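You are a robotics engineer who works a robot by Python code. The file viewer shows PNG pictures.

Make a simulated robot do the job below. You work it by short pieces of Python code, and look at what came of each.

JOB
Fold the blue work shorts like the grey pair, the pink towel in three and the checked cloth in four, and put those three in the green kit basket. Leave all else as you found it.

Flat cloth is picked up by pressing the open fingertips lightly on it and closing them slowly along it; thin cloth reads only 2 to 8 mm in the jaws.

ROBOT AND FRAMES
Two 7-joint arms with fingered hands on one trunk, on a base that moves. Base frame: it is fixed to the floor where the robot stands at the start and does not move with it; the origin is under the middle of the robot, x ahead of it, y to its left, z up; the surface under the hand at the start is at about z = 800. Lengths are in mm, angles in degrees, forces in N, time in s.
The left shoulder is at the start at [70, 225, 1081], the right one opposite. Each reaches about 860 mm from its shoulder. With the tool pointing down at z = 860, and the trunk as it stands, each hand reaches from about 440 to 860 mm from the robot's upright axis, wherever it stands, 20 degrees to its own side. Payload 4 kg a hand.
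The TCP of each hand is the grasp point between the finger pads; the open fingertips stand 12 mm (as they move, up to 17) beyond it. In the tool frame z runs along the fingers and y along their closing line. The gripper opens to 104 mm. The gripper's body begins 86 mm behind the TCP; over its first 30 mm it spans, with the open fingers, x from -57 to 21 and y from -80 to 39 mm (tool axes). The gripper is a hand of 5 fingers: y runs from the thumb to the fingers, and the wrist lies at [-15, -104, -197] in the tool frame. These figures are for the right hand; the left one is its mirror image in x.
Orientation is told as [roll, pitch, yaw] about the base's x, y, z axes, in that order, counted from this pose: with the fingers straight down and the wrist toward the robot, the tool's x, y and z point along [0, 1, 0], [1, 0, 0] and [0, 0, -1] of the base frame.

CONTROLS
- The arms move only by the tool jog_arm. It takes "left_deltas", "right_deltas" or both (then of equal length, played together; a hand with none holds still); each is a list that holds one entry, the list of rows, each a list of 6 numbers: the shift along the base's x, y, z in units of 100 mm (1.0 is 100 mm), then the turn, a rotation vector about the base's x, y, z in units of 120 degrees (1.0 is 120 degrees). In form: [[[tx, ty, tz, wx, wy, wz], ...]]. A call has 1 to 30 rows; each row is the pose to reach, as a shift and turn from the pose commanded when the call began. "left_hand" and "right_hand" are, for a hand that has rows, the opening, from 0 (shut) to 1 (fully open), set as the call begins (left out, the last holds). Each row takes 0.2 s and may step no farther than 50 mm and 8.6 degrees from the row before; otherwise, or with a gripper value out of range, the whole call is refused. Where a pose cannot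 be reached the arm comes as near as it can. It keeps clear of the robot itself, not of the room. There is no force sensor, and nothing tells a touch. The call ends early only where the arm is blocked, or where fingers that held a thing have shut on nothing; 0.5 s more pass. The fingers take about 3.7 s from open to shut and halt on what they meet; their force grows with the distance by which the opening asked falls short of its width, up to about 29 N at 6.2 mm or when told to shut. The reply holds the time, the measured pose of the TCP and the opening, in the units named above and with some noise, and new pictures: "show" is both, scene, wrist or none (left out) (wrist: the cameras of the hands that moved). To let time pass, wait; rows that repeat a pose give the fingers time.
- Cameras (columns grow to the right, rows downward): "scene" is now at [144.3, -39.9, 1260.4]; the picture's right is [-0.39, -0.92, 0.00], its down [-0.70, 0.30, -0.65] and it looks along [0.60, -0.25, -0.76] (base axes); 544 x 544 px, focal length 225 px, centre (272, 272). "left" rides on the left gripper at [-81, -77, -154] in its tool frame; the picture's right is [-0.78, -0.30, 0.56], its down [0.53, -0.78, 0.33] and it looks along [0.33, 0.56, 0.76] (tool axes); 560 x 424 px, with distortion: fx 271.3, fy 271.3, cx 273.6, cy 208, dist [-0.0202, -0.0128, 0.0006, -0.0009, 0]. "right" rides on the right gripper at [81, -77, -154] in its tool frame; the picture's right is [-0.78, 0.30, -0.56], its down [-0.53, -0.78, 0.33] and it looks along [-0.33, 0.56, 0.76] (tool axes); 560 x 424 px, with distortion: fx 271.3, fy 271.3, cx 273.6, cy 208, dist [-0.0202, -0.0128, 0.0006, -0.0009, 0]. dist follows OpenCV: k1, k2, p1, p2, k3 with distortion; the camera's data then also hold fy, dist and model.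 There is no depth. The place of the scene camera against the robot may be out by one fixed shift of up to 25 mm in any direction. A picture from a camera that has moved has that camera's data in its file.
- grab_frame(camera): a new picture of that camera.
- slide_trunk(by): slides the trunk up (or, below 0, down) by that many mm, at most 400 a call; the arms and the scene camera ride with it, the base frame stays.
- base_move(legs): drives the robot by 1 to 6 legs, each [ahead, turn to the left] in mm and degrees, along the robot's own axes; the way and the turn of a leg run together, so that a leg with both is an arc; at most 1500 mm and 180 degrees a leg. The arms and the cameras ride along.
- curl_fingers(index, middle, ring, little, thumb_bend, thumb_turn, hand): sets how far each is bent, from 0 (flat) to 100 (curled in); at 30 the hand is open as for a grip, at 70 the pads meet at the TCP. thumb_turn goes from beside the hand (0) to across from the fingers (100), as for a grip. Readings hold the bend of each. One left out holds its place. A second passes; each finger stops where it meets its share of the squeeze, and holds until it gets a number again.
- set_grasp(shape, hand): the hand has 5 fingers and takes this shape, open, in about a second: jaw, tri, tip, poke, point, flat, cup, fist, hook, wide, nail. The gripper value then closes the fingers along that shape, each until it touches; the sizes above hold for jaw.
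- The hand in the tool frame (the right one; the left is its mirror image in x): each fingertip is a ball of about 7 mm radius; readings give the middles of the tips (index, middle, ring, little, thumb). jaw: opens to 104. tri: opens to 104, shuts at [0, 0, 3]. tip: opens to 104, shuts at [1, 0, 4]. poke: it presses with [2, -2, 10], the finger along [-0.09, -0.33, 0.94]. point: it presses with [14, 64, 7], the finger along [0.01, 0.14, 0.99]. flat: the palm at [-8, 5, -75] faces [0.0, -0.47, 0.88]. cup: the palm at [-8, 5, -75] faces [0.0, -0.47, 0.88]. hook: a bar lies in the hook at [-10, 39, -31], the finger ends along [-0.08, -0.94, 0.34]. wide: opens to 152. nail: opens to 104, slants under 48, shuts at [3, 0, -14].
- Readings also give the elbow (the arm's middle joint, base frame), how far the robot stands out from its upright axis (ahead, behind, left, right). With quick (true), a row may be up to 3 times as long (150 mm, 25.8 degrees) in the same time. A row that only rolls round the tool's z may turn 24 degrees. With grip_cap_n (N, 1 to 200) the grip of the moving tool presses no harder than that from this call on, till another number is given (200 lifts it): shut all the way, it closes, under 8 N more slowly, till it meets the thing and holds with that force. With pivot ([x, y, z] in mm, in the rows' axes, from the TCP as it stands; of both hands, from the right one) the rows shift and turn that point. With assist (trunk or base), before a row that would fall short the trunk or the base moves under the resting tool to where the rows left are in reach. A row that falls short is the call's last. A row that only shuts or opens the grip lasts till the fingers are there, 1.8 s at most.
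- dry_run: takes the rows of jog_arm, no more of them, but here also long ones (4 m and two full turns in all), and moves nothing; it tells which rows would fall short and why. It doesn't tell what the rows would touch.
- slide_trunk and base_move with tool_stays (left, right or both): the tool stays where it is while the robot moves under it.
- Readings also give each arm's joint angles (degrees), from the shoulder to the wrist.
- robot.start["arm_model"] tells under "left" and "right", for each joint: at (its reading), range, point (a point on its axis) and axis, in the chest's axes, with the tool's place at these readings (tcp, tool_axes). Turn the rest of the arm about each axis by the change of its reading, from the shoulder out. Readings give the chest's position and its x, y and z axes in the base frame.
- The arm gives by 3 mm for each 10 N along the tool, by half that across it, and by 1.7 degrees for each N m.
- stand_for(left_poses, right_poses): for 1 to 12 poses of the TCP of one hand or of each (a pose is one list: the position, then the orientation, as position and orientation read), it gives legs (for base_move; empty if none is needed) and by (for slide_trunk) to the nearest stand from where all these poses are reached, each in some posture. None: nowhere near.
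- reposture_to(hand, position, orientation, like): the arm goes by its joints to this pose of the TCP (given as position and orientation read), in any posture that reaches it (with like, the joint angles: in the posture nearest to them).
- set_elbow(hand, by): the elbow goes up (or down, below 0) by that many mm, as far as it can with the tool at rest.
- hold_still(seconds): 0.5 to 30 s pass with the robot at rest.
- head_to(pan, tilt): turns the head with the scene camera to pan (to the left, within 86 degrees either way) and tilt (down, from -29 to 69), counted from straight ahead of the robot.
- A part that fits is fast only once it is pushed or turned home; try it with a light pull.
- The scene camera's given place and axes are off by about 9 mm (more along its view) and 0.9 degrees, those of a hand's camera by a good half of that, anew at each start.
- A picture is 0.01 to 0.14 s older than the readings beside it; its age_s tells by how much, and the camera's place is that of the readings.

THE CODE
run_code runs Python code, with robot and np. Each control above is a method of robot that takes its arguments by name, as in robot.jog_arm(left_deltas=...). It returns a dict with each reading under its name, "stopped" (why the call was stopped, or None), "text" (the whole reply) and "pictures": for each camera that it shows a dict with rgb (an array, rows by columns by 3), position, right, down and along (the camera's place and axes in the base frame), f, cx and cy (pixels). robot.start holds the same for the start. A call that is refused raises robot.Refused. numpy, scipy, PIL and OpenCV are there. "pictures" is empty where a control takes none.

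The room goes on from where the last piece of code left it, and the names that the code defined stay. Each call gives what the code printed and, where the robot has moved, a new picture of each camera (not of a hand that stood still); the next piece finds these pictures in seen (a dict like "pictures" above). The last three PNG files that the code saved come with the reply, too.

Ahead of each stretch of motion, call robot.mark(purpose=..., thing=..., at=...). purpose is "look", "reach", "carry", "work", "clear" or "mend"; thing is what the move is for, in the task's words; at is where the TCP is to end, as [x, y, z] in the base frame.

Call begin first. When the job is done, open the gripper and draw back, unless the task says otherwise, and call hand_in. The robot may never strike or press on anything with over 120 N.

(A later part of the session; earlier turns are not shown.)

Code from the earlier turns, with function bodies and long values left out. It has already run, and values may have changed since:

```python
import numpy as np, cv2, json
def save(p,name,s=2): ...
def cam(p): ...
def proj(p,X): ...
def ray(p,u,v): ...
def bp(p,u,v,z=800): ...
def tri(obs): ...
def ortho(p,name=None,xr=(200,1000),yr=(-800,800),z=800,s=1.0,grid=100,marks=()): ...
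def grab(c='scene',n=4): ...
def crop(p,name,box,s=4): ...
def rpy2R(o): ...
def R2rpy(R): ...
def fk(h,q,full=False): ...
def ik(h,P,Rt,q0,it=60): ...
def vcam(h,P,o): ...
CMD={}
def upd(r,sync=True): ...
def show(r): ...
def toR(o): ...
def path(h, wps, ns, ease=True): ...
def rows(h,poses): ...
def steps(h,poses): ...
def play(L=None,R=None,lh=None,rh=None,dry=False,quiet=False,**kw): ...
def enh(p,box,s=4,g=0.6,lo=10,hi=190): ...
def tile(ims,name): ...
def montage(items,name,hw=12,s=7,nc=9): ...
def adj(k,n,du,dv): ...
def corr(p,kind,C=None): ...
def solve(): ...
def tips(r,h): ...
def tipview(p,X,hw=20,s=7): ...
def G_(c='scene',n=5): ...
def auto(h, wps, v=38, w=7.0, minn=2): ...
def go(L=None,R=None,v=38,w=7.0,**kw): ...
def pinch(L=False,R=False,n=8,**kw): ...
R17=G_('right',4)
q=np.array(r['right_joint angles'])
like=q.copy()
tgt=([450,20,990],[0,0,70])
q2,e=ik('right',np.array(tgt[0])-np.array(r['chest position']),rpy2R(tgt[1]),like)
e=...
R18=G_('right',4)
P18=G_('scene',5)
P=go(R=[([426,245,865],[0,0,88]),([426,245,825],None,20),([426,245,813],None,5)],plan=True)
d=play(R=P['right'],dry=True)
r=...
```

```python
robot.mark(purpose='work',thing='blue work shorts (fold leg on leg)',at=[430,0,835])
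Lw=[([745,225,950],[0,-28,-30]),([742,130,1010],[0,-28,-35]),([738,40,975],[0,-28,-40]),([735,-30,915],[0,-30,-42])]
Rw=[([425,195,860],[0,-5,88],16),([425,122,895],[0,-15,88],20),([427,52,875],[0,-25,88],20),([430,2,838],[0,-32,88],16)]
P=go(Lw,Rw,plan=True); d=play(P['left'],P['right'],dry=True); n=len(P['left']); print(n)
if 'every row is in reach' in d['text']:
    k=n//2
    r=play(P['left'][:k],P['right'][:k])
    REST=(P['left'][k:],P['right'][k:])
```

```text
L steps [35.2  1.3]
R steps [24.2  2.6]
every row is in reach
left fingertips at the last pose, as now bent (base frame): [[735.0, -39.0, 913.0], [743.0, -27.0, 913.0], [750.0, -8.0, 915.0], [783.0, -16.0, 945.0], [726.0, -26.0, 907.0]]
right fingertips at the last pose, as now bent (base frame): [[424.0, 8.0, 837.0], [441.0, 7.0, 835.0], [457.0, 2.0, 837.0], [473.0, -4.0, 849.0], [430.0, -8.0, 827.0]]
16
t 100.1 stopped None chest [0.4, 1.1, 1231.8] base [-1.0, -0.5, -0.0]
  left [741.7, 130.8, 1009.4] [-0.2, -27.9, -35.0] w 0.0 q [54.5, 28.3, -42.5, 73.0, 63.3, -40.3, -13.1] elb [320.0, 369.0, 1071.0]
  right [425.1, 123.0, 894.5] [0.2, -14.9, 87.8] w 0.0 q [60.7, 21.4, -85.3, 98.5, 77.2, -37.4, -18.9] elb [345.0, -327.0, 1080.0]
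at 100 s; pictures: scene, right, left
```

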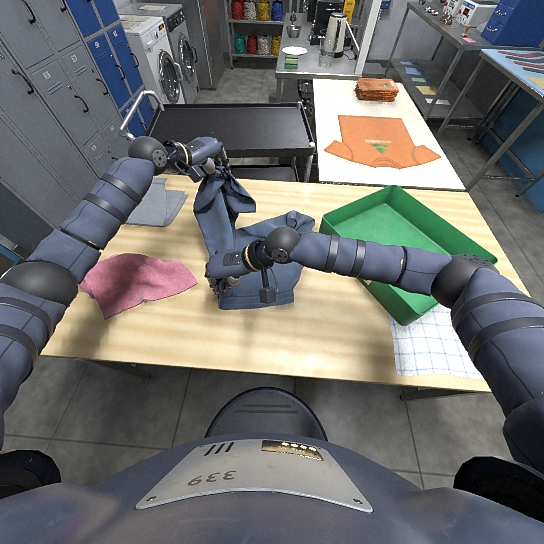

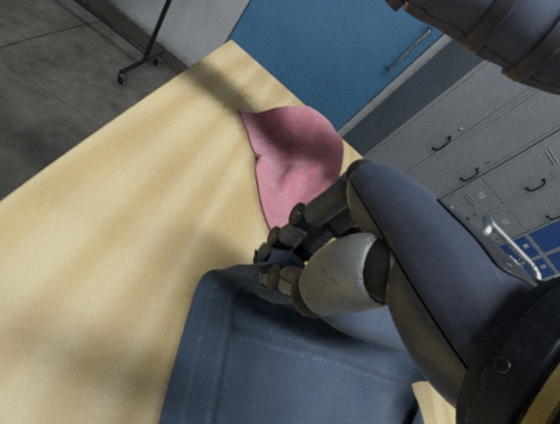

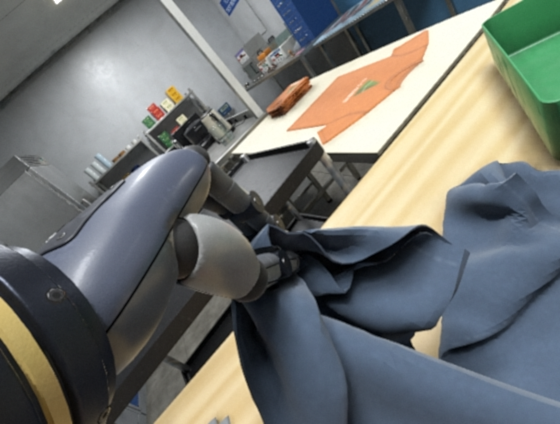

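```python
r=play(*REST)
R19=G_('right',3);P19=G_('scene',4);L19=G_('left',3)
enh(P19,(190,170,370,340),6,0.7,10,210).save('c.png'); enh(R19,(100,140,400,424),3.4,0.6,5,200).save('a.png')
```

```text
t 103.5 stopped None chest [0.2, 0.1, 1231.3] base [-1.0, -0.5, -0.0]
  left [734.1, -29.2, 914.9] [0.3, -29.9, -42.1] w 0.0 q [51.5, 9.5, -49.1, 57.5, 60.2, -26.7, -21.0] elb [335.0, 264.0, 1037.0]
  right [430.6, 1.8, 837.5] [0.1, -32.0, 87.8] w 0.0 q [36.6, 38.8, -67.3, 94.2, 118.5, -36.8, -79.6] elb [237.0, -417.0, 1020.0]
at 104 s; pictures: scene, right, left, c.png, a.png
```

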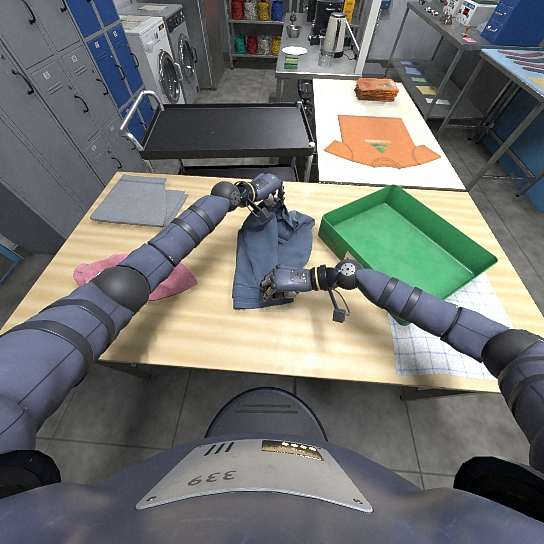

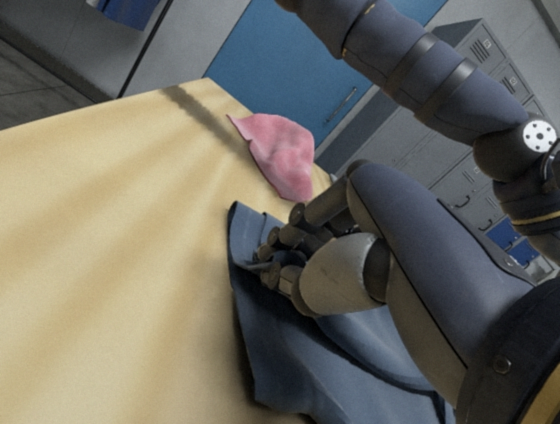

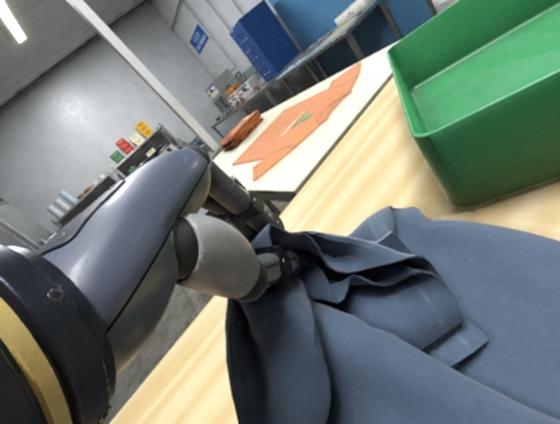

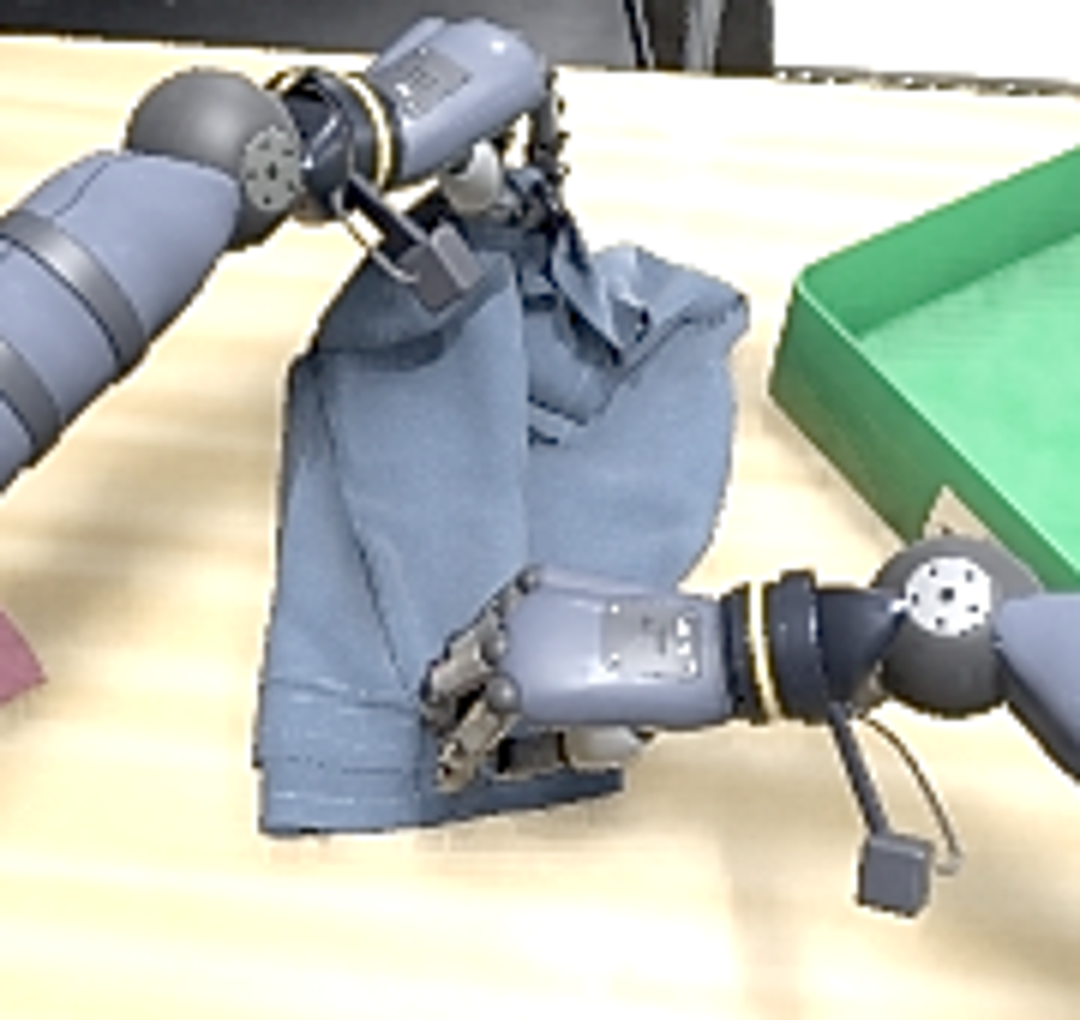

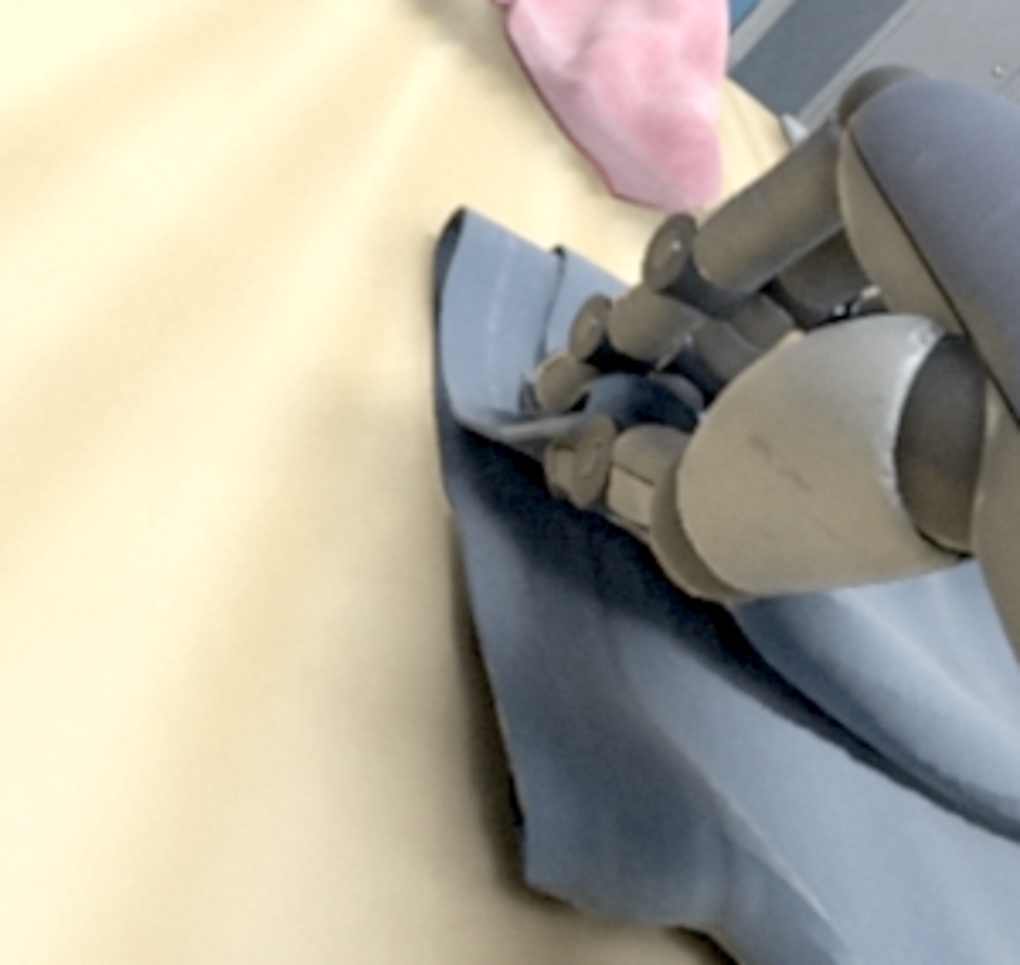

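```python
print('fold',tri([(P19,233.3,308.3),(R19,100+440/3.4,140+235/3.4)]))
print('low corner',tri([(P19,190+622/6,170+790/6),(R19,100+528/3.4,140+882/3.4)]))
ortho(P19,'b.png',z=808,s=2,xr=(340,850),yr=(-200,300),grid=50)
```

```text
fold (array([409.28899964,  98.53429847, 800.90926795]), [array([-0. ,  0.1]), array([0.3, 0. ])])
low corner (array([431.501709  , -74.90794582, 808.21720413]), [array([ 0.1, -0.3]), array([-1.6, -0.7])])
at 104 s; pictures: b.png
```

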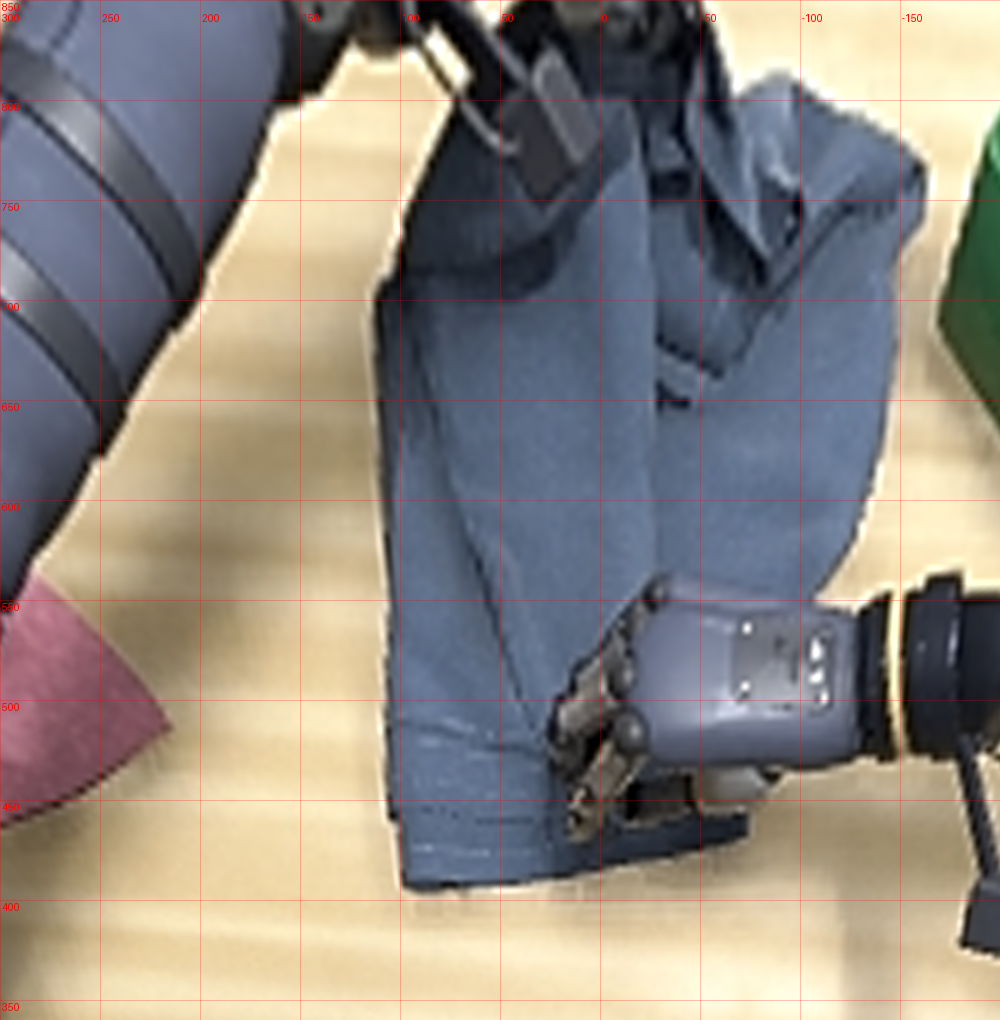

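```python
r=go(L=[([728,-60,880],[0,-30,-45],16)],R=[([431,4,830],None,5)],quiet=True)
r=play(L=[CMD['left']]*2,R=[CMD['right']]*2,lh=0.5,rh=0.22,quiet=True)
robot.mark(purpose='work',thing='blue work shorts (stroke the folded waistband flat)',at=[434,-90,832])
r=go(L=[([720,-55,960],None,25),([600,120,1010],[0,-10,-35])],R=[([434,-85,832],[0,-25,88],11),([436,-120,905],[0,-10,70],20)])
R20=G_('right',3);P20=G_('scene',4);L20=G_('left',3)
enh(P20,(190,170,370,340),6,0.7,10,210).save('c.png'); enh(R20,(50,60,400,424),2.8,0.6,5,200).save('a.png')
```

```text
t 109.8 stopped None chest [0.1, -0.0, 1230.5] base [-1.0, -0.5, -0.0]
  left [598.9, 120.1, 1010.5] [0.0, -10.2, -35.2] w 52.6 q [51.0, 37.4, -44.4, 103.7, 52.6, -67.2, 13.0] elb [289.0, 414.0, 1071.0]
  right [436.0, -119.9, 904.6] [-0.2, -10.1, 69.7] w 23.0 q [53.4, 59.9, -75.2, 117.9, 81.1, -37.6, -20.8] elb [219.0, -501.0, 1126.0]
at 110 s; pictures: scene, right, left, c.png, a.png
```

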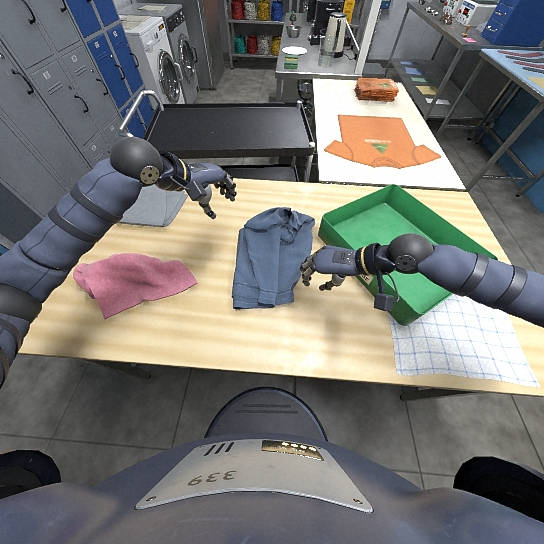

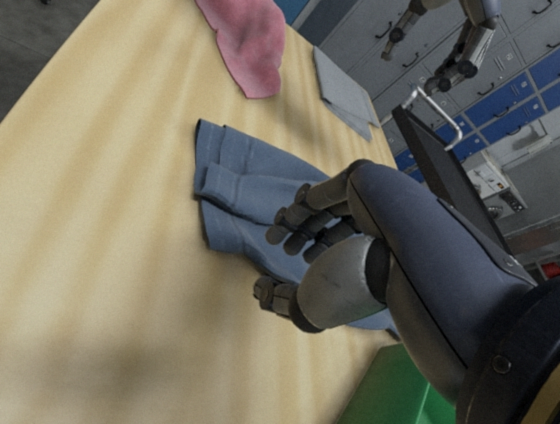

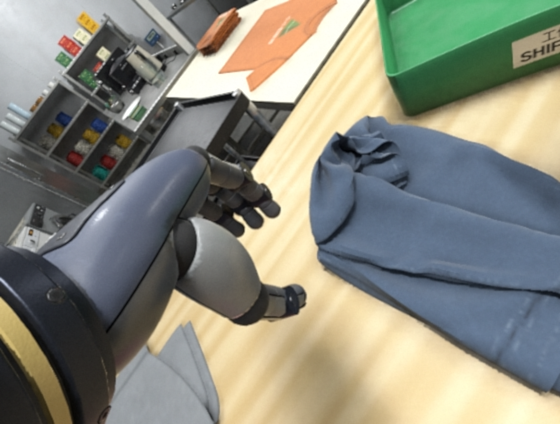

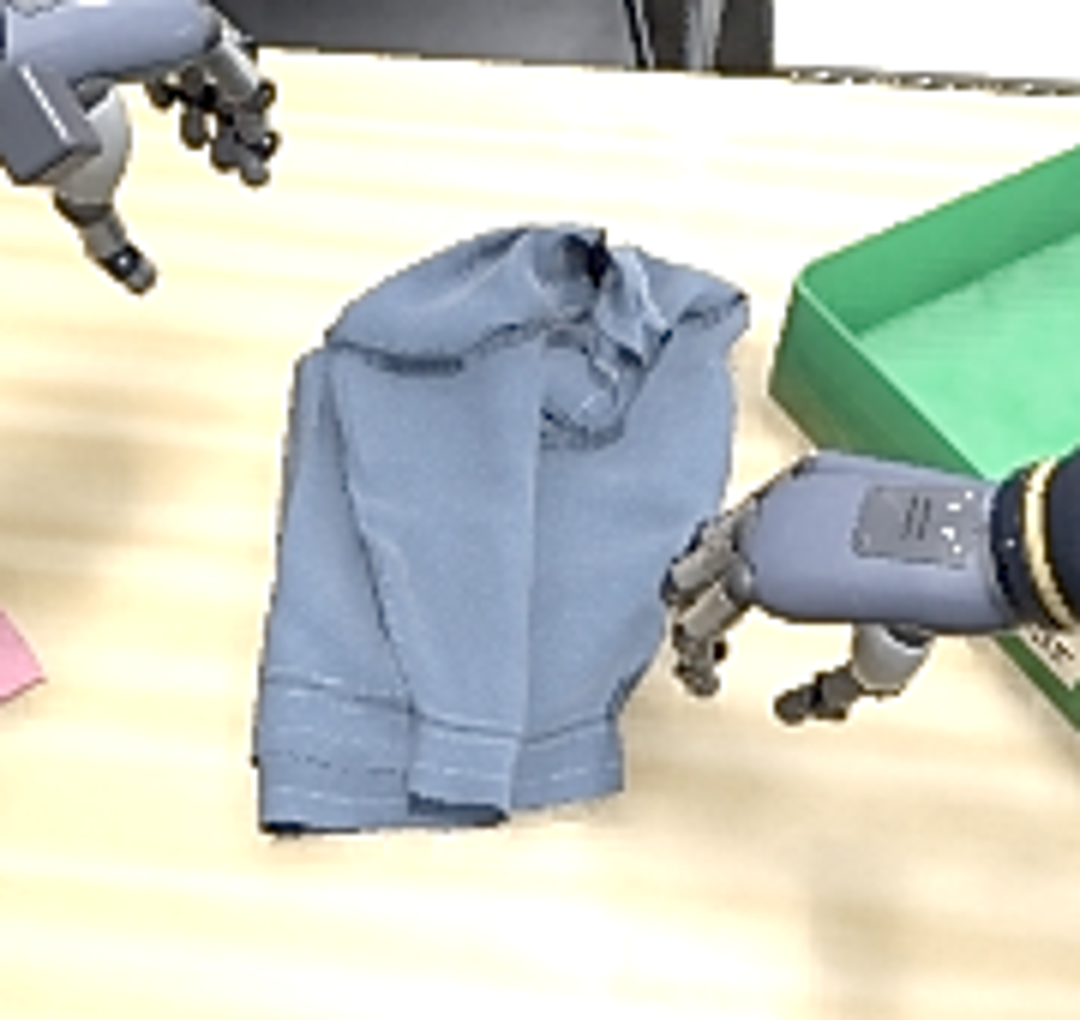

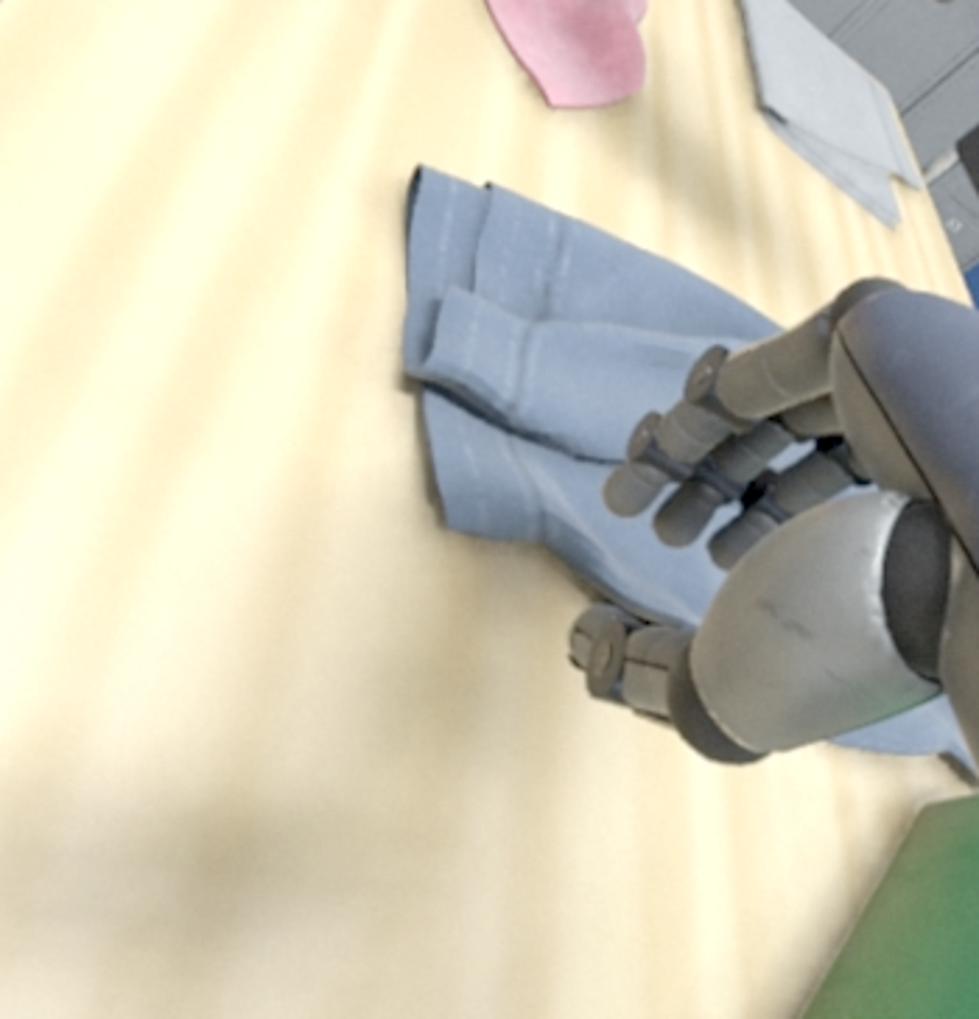

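```python
enh(L20,(290,90,560,410),3.4,0.7,10,210).save('a.png')
ortho(P20,'b.png',z=815,s=2.2,xr=(380,850),yr=(-200,200),grid=50)
ortho(L20,'c.png',z=815,s=2.2,xr=(380,850),yr=(-200,200),grid=50)
print('flap corner',tri([(P20,190+410/6,170+792/6),(R20,50+452/2.8,60+287/2.8)]))
print('flap band',tri([(P20,190+412/6,170+716/6),(R20,50+532/2.8,60+321/2.8)]))
print('ridge',tri([(P20,190+512/6,170+808/6),(R20,50+422/2.8,60+370/2.8)]))
print('ridge band',tri([(P20,190+522/6,170+738/6),(R20,50+510/2.8,60+412/2.8)]))
print('low corner',tri([(P20,190+622/6,170+790/6),(R20,50+447/2.8,60+526/2.8)]))
print('fold top',tri([(P20,190+260/6,170+822/6),(R20,50+420/2.8,60+166/2.8)]))
```

```text
flap corner (array([423.41096717,  26.68853606, 818.83990612]), [array([ 0. , -0.4]), array([-1. , -0.1])])
flap band (array([464.72128424,  27.71414537, 815.58341284]), [array([ 0. , -0.1]), array([-0.3, -0.1])])
ridge (array([412.71544621, -21.342518  , 822.68508856]), [array([0. , 0.2]), array([ 0.4, -0. ])])
ridge band (array([451.49557512, -26.02907573, 818.9188388 ]), [array([-0. ,  0.1]), array([0.2, 0. ])])
low corner (array([430.54553231, -74.58733502, 808.28587812]), [array([ 0. , -0.1]), array([-0.3,  0. ])])
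fold top (array([408.52285322,  96.48896388, 813.49063184]), [array([ 0. , -0.2]), array([-0.5, -0.1])])
at 110 s; pictures: a.png, b.png, c.png
```

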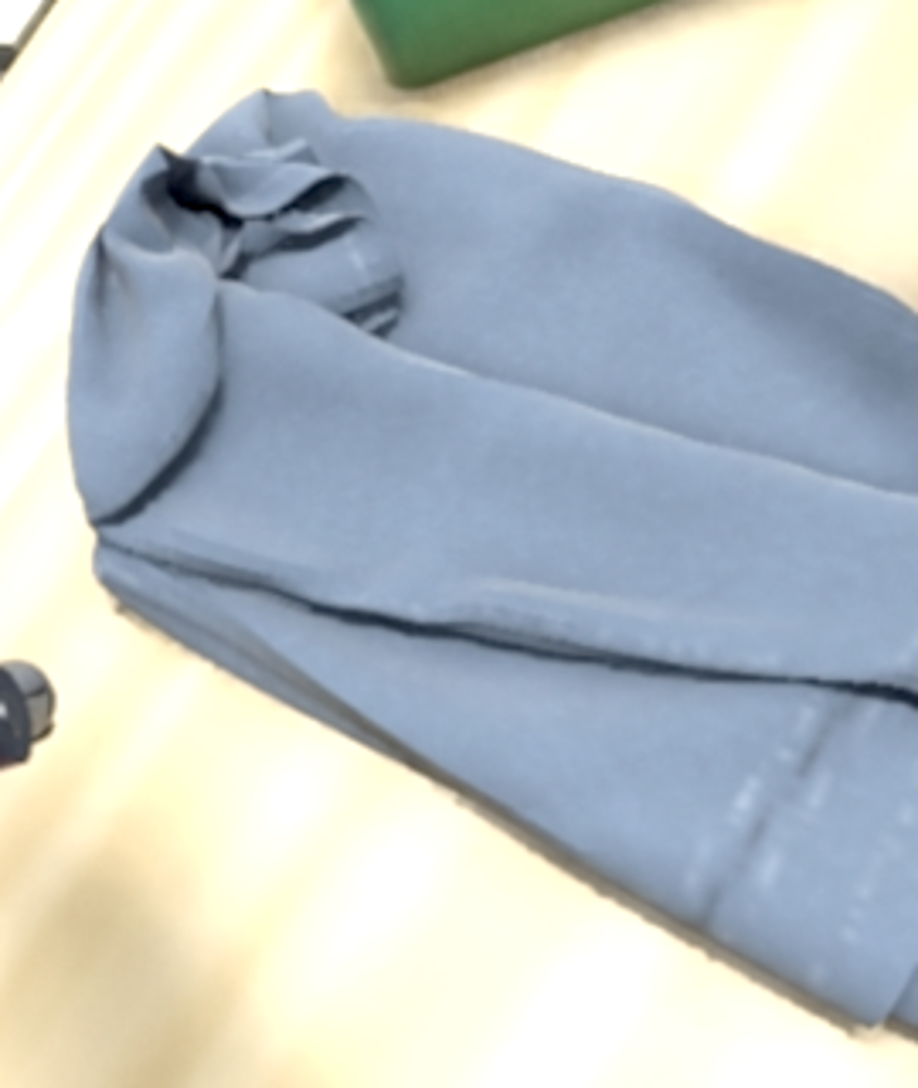

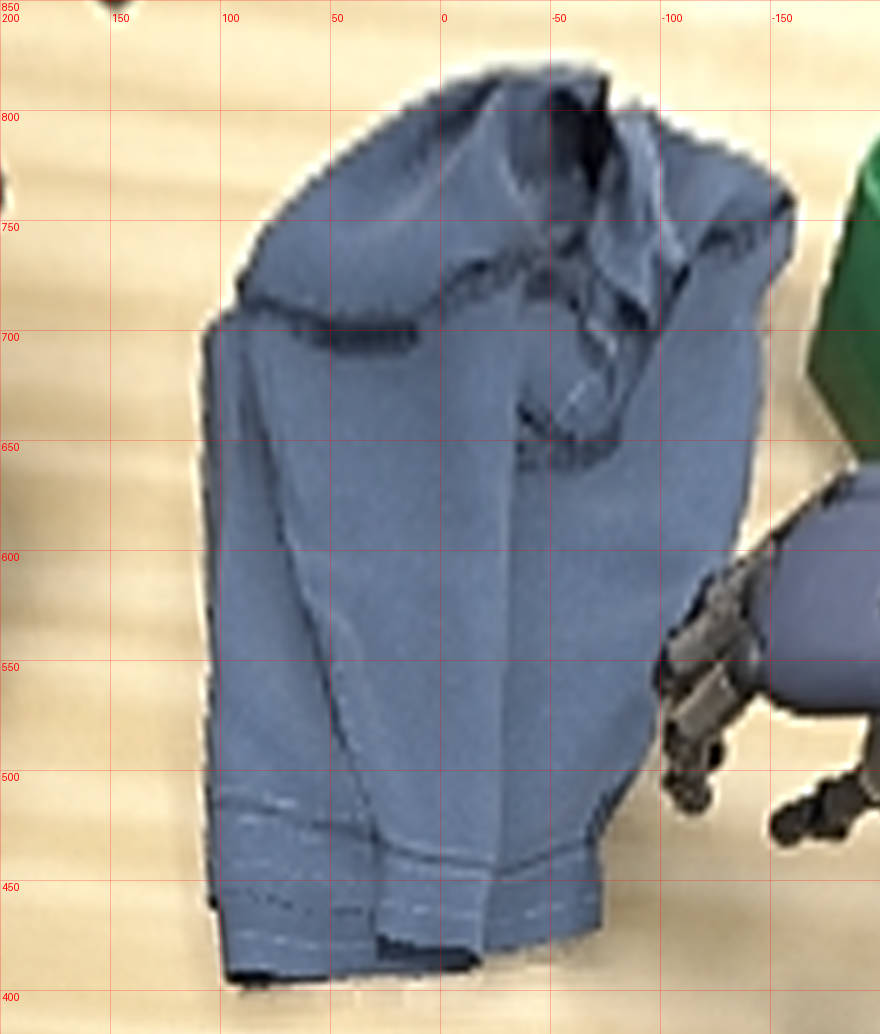

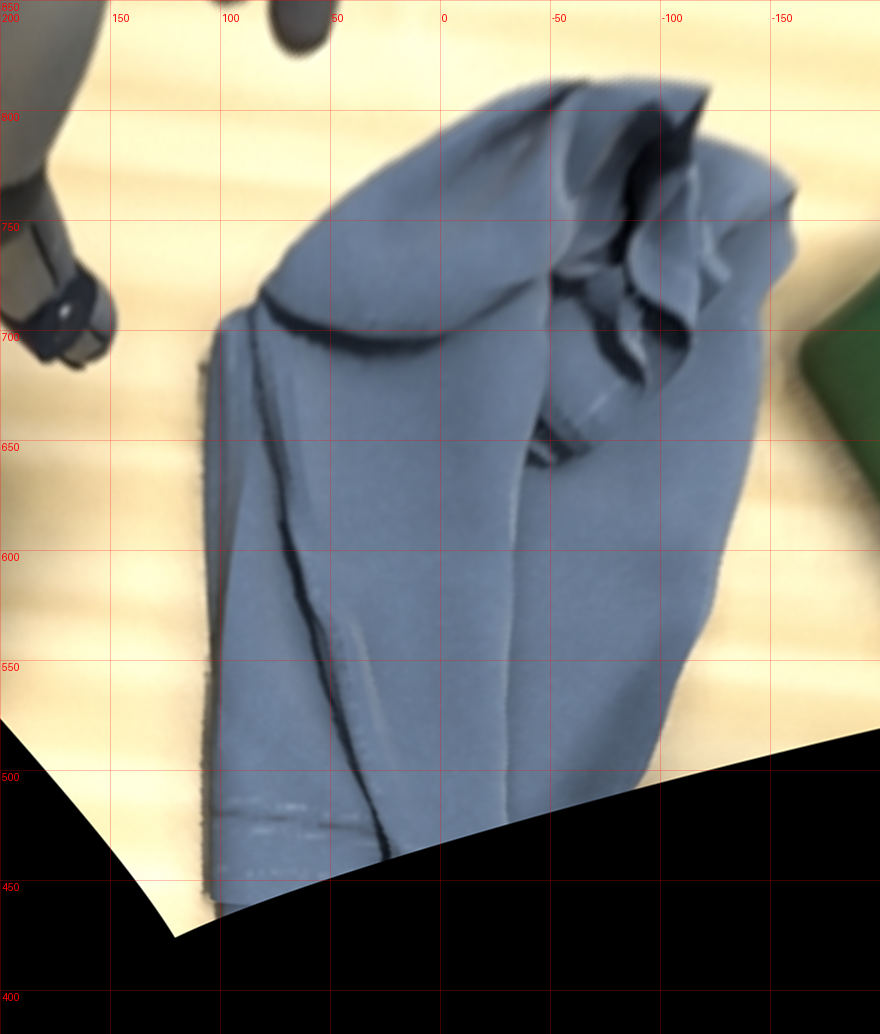

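```python
robot.mark(purpose='mend',thing='blue work shorts (turn over the folded-back waist corner)',at=[436,0,829])
P=go(R=[([436,15,880],[0,22,90]),([436,19,842],None,18),([436,18,829],None,6),([436,2,829],None,5)],plan=True)
d=play(R=P['right'],dry=True)
if 'every row is in reach' in d['text']:
    r=play(R=P['right'],rh=0.4); print(tips(r,'right').round())
    Ra=G_('right',2); La=G_('left',2)
    tile([enh(Ra,(150,140,370,360),3.4,0.6,5,200),enh(La,(400,200,560,424),3.4,0.7,5,200)],'a.png')
```

```text
R steps [35.1  6.7]
every row is in reach
right fingertips at the last pose, as now bent (base frame): [[430.0, 17.0, 819.0], [447.0, 18.0, 818.0], [464.0, 20.0, 822.0], [479.0, 26.0, 832.0], [435.0, -18.0, 834.0]]
t 112.6 stopped None chest [0.1, -0.1, 1232.0] base [-1.0, -0.5, -0.0]
  left [599.3, 120.0, 1010.5] [0.0, -10.1, -35.2] w 52.6 q [51.0, 37.4, -44.5, 103.4, 52.6, -67.1, 12.8] elb [289.0, 414.0, 1073.1]
  right [436.2, 2.1, 829.0] [0.0, 22.0, 90.1] w 41.8 q [65.4, 19.0, -91.1, 93.3, 70.0, -68.0, -15.0] elb [360.0, -314.0, 1099.0]
[[430.  25. 816.]
 [447.  27. 816.]
 [464.  27. 819.]
 [479.  34. 828.]
 [436. -26. 837.]]
at 113 s; pictures: scene, right, a.png
```

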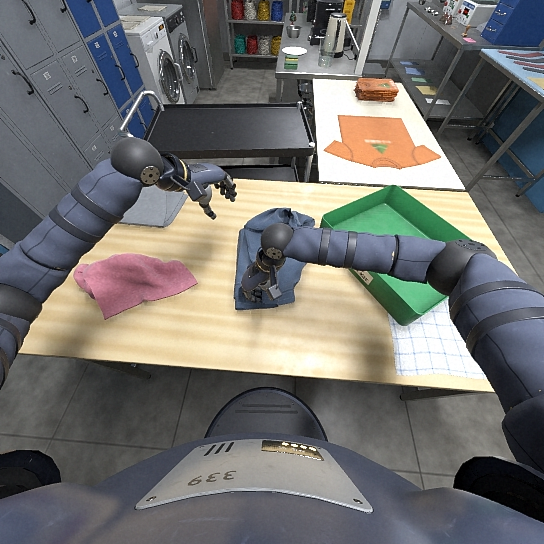

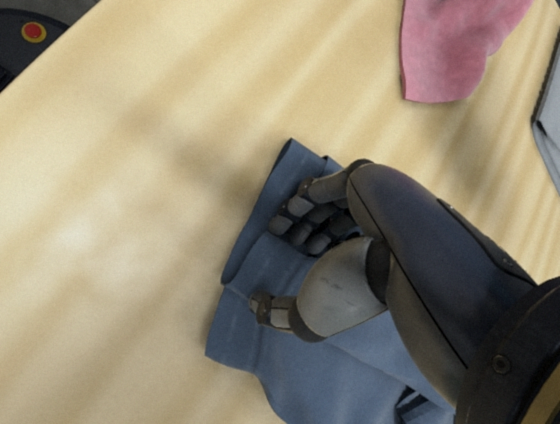

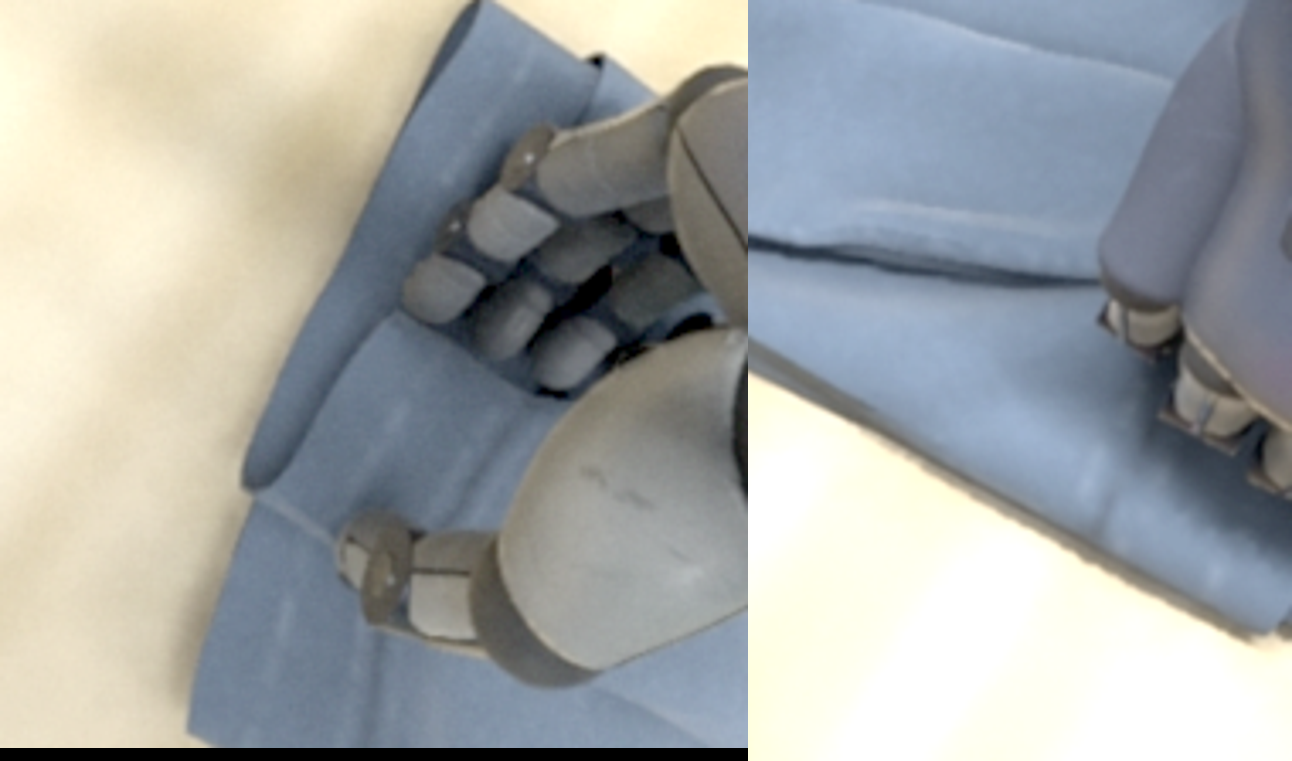

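```python
r=go(R=[([436,-8,831],None,5),([436,-38,832],None,8)]); print(tips(r,'right').round())
Ra=G_('right',2); La=G_('left',2); Pa=G_('scene',3)
tile([enh(Ra,(150,110,400,380),3.2,0.6,5,200),enh(Pa,(215,230,325,325),7,0.7,5,200)],'a.png')
```

```text
t 114.2 stopped None chest [0.2, -0.1, 1232.0] base [-1.0, -0.5, -0.0]
  left [599.4, 119.9, 1010.4] [0.0, -10.1, -35.2] w 52.6 q [51.0, 37.4, -44.5, 103.4, 52.6, -67.1, 12.8] elb [289.0, 414.0, 1073.1]
  right [436.3, -37.5, 832.0] [0.0, 22.0, 90.1] w 41.0 q [65.3, 25.5, -90.5, 97.6, 70.8, -67.8, -17.4] elb [348.0, -349.0, 1104.0]
[[430. -15. 819.]
 [447. -13. 818.]
 [464. -12. 822.]
 [479.  -5. 831.]
 [436. -65. 840.]]
at 114 s; pictures: scene, right, a.png
```

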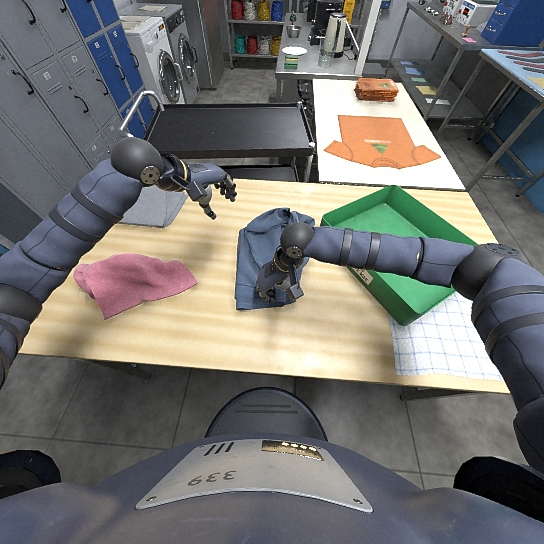

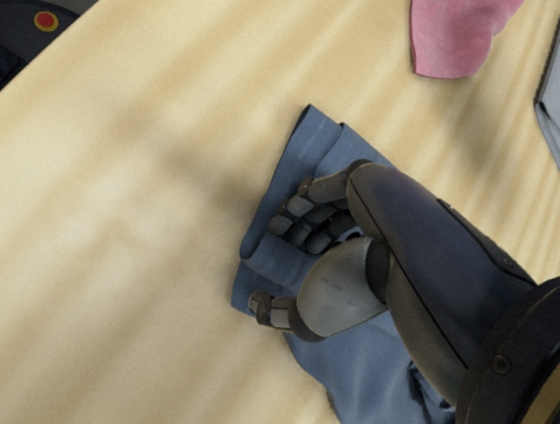

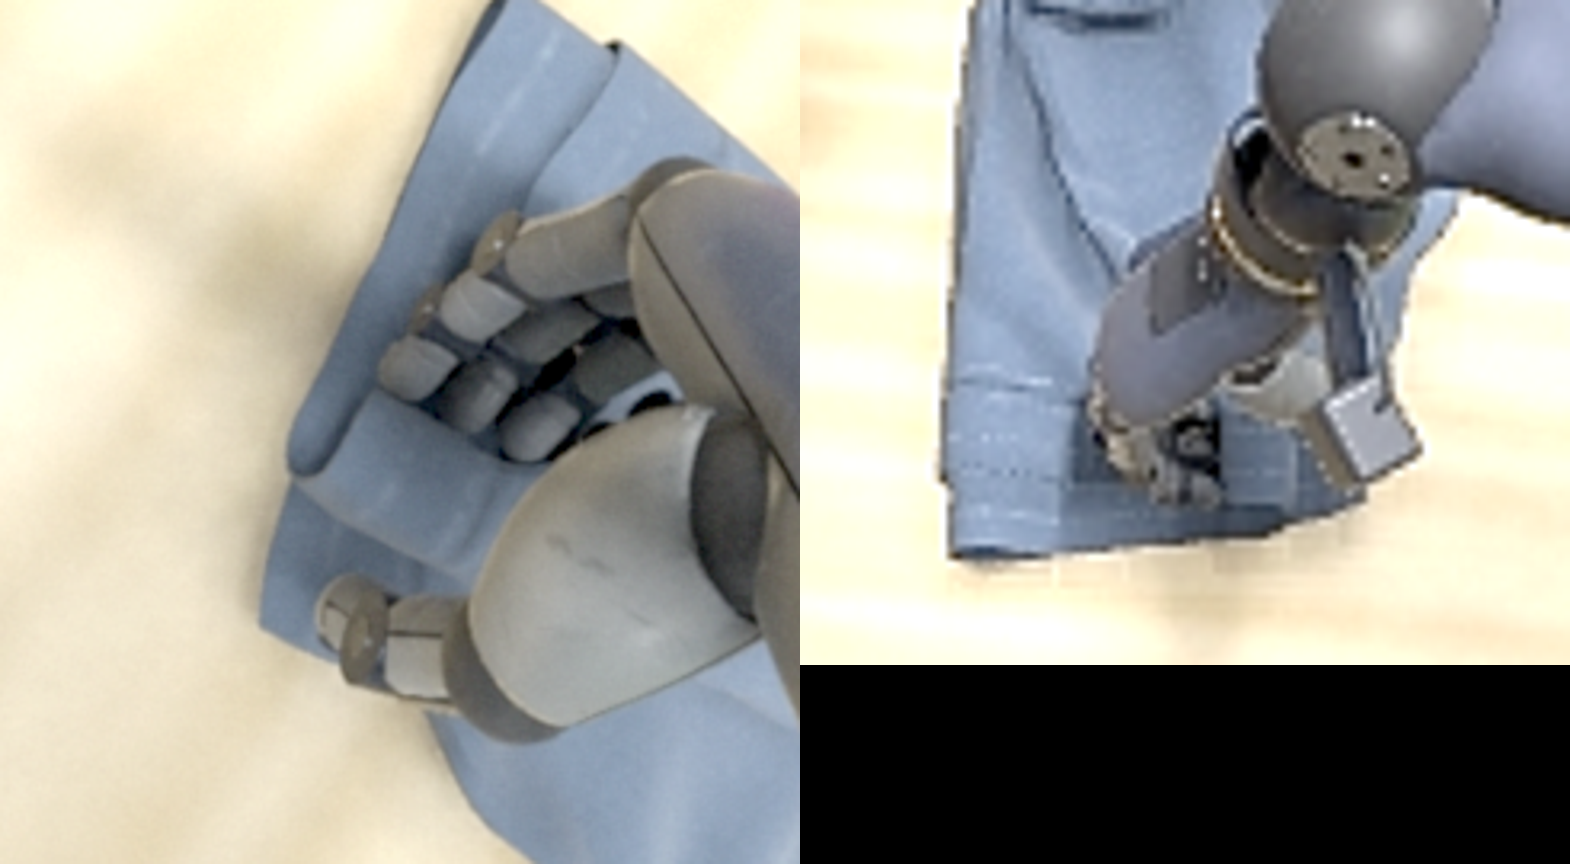

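```python
r=go(R=[([440,-98,833],None,8)]); print(tips(r,'right').round())
Ra=G_('right',2); La=G_('left',3); Pa=G_('scene',3)
tile([enh(Ra,(150,60,400,380),3,0.6,5,200),enh(Pa,(215,200,335,325),7,0.7,5,200)],'a.png'); enh(La,(290,90,560,410),3,0.7,10,210).save('b.png')
```

```text
t 116.3 stopped None chest [0.2, 0.0, 1231.3] base [-1.0, -0.5, -0.0]
  left [599.5, 120.1, 1010.3] [0.0, -10.1, -35.2] w 52.6 q [51.0, 37.4, -44.5, 103.4, 52.7, -67.2, 12.8] elb [290.0, 414.0, 1072.0]
  right [440.2, -98.2, 832.9] [0.0, 22.0, 90.1] w 41.0 q [65.9, 34.9, -90.7, 101.5, 73.5, -66.1, -23.1] elb [327.0, -398.0, 1116.0]
[[ 434.  -76.  820.]
 [ 451.  -74.  819.]
 [ 468.  -73.  823.]
 [ 483.  -66.  832.]
 [ 440. -126.  841.]]
at 116 s; pictures: scene, right, a.png, b.png
```

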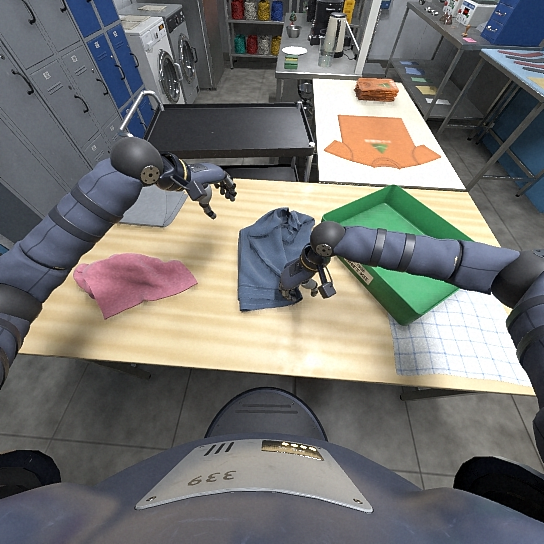

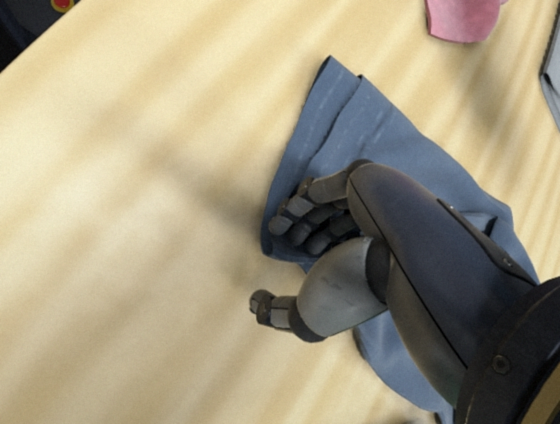

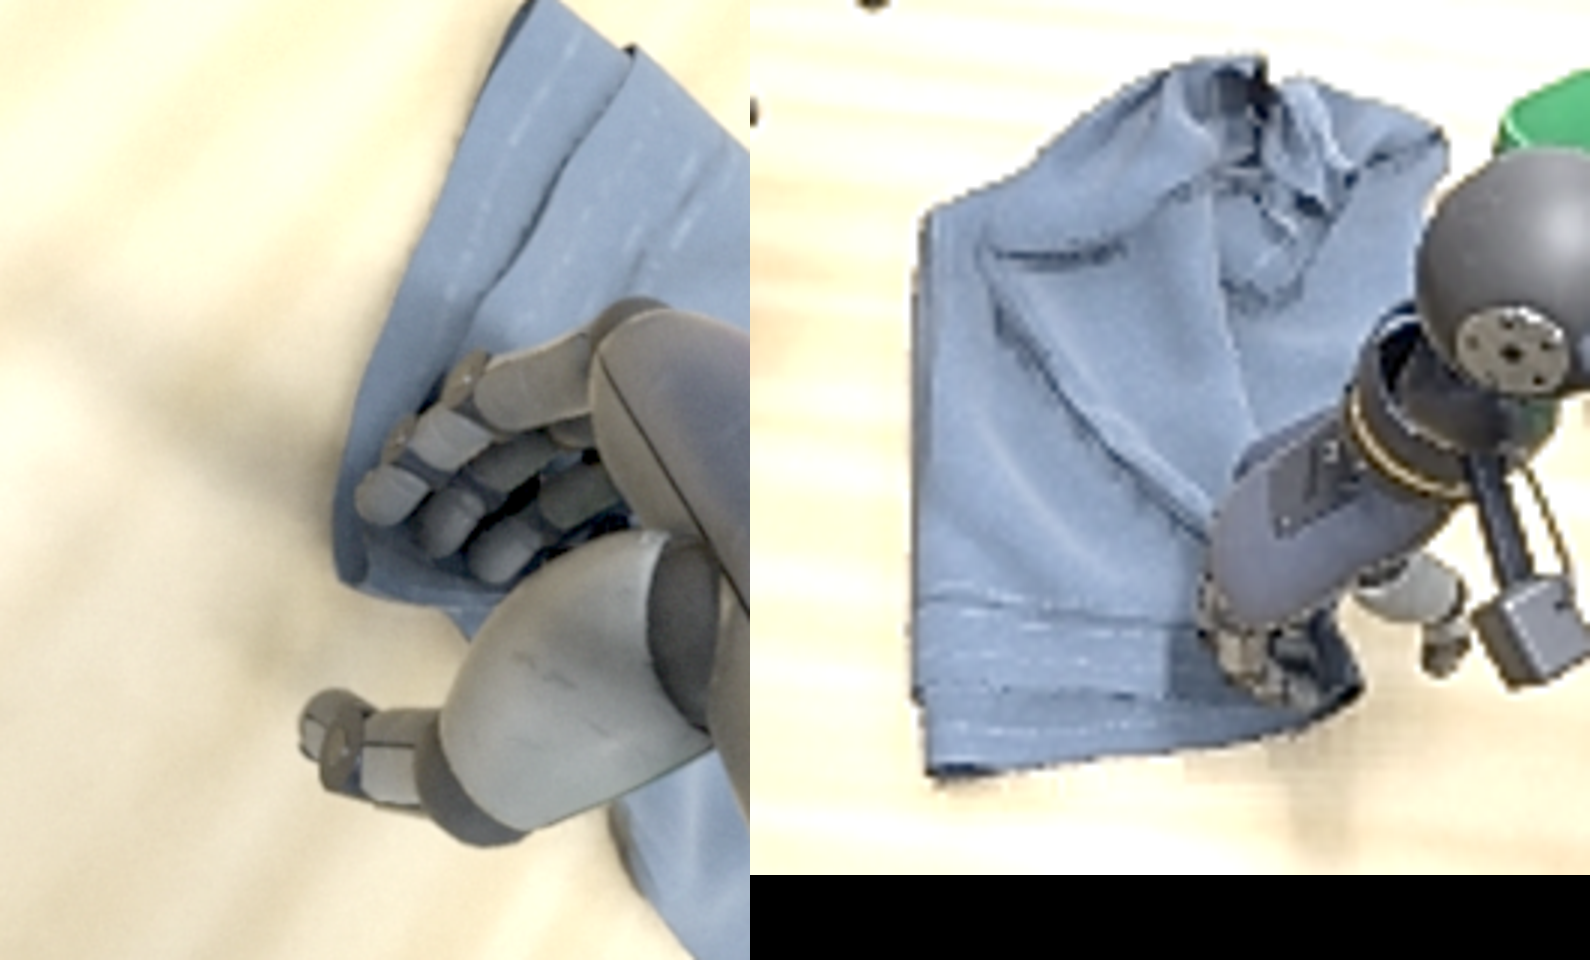

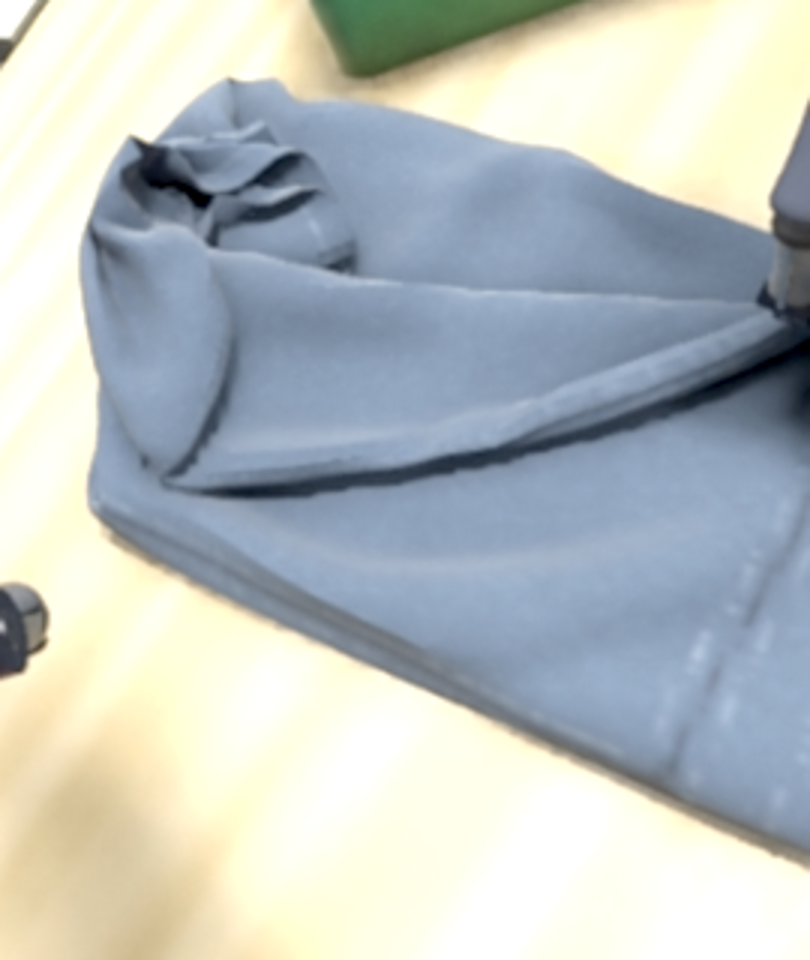

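```python
def curve3(pA,ptsA,pB,ptsB):
    # match points of a polyline in A to the polyline in B along epipolar lines
    B=np.concatenate([np.linspace(a,b,40) for a,b in zip(np.array(ptsB,float)[:-1],np.array(ptsB,float)[1:])]); out=[]
    for u,v in ptsA:
        zs=np.arange(795,900,0.5); X=np.array([bp(pA,u,v,z) for z in zs]); uv=proj(pB,X)
        D=np.linalg.norm(uv[:,None]-B[None],axis=2).min(1); i=D.argmin(); out.append(np.r_[X[i],D[i]].round(1))
    return np.array(out)
A_=[(290+u/3,90+v/3) for u,v in ((200,487),(350,478),(500,447),(600,412),(700,368),(770,335))]
B_=[(215+(u-750)/7,200+v/7) for u,v in ((980,250),(1005,310),(1045,370),(1085,415),(1140,470),(1205,525),(1260,570))]
print(curve3(La,A_,Pa,B_))
print('fold',bp(Pa,215+(928-750)/7,200+770/7,808))
ortho(Pa,'b.png',z=818,s=2.2,xr=(380,850),yr=(-200,200),grid=50)
```

```text
[[ 6.535e+02  6.710e+01  8.140e+02  0.000e+00]
 [ 6.031e+02  3.390e+01  7.995e+02  0.000e+00]
 [ 5.433e+02  1.890e+01  8.555e+02  6.000e-01]
 [ 5.262e+02 -9.900e+00  8.370e+02  0.000e+00]
 [ 5.117e+02 -5.390e+01  7.960e+02  1.000e-01]
 [ 4.948e+02 -6.090e+01  8.180e+02  1.100e+00]]
fold [401.85413866  76.69687809 808.        ]
at 116 s; pictures: b.png
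```

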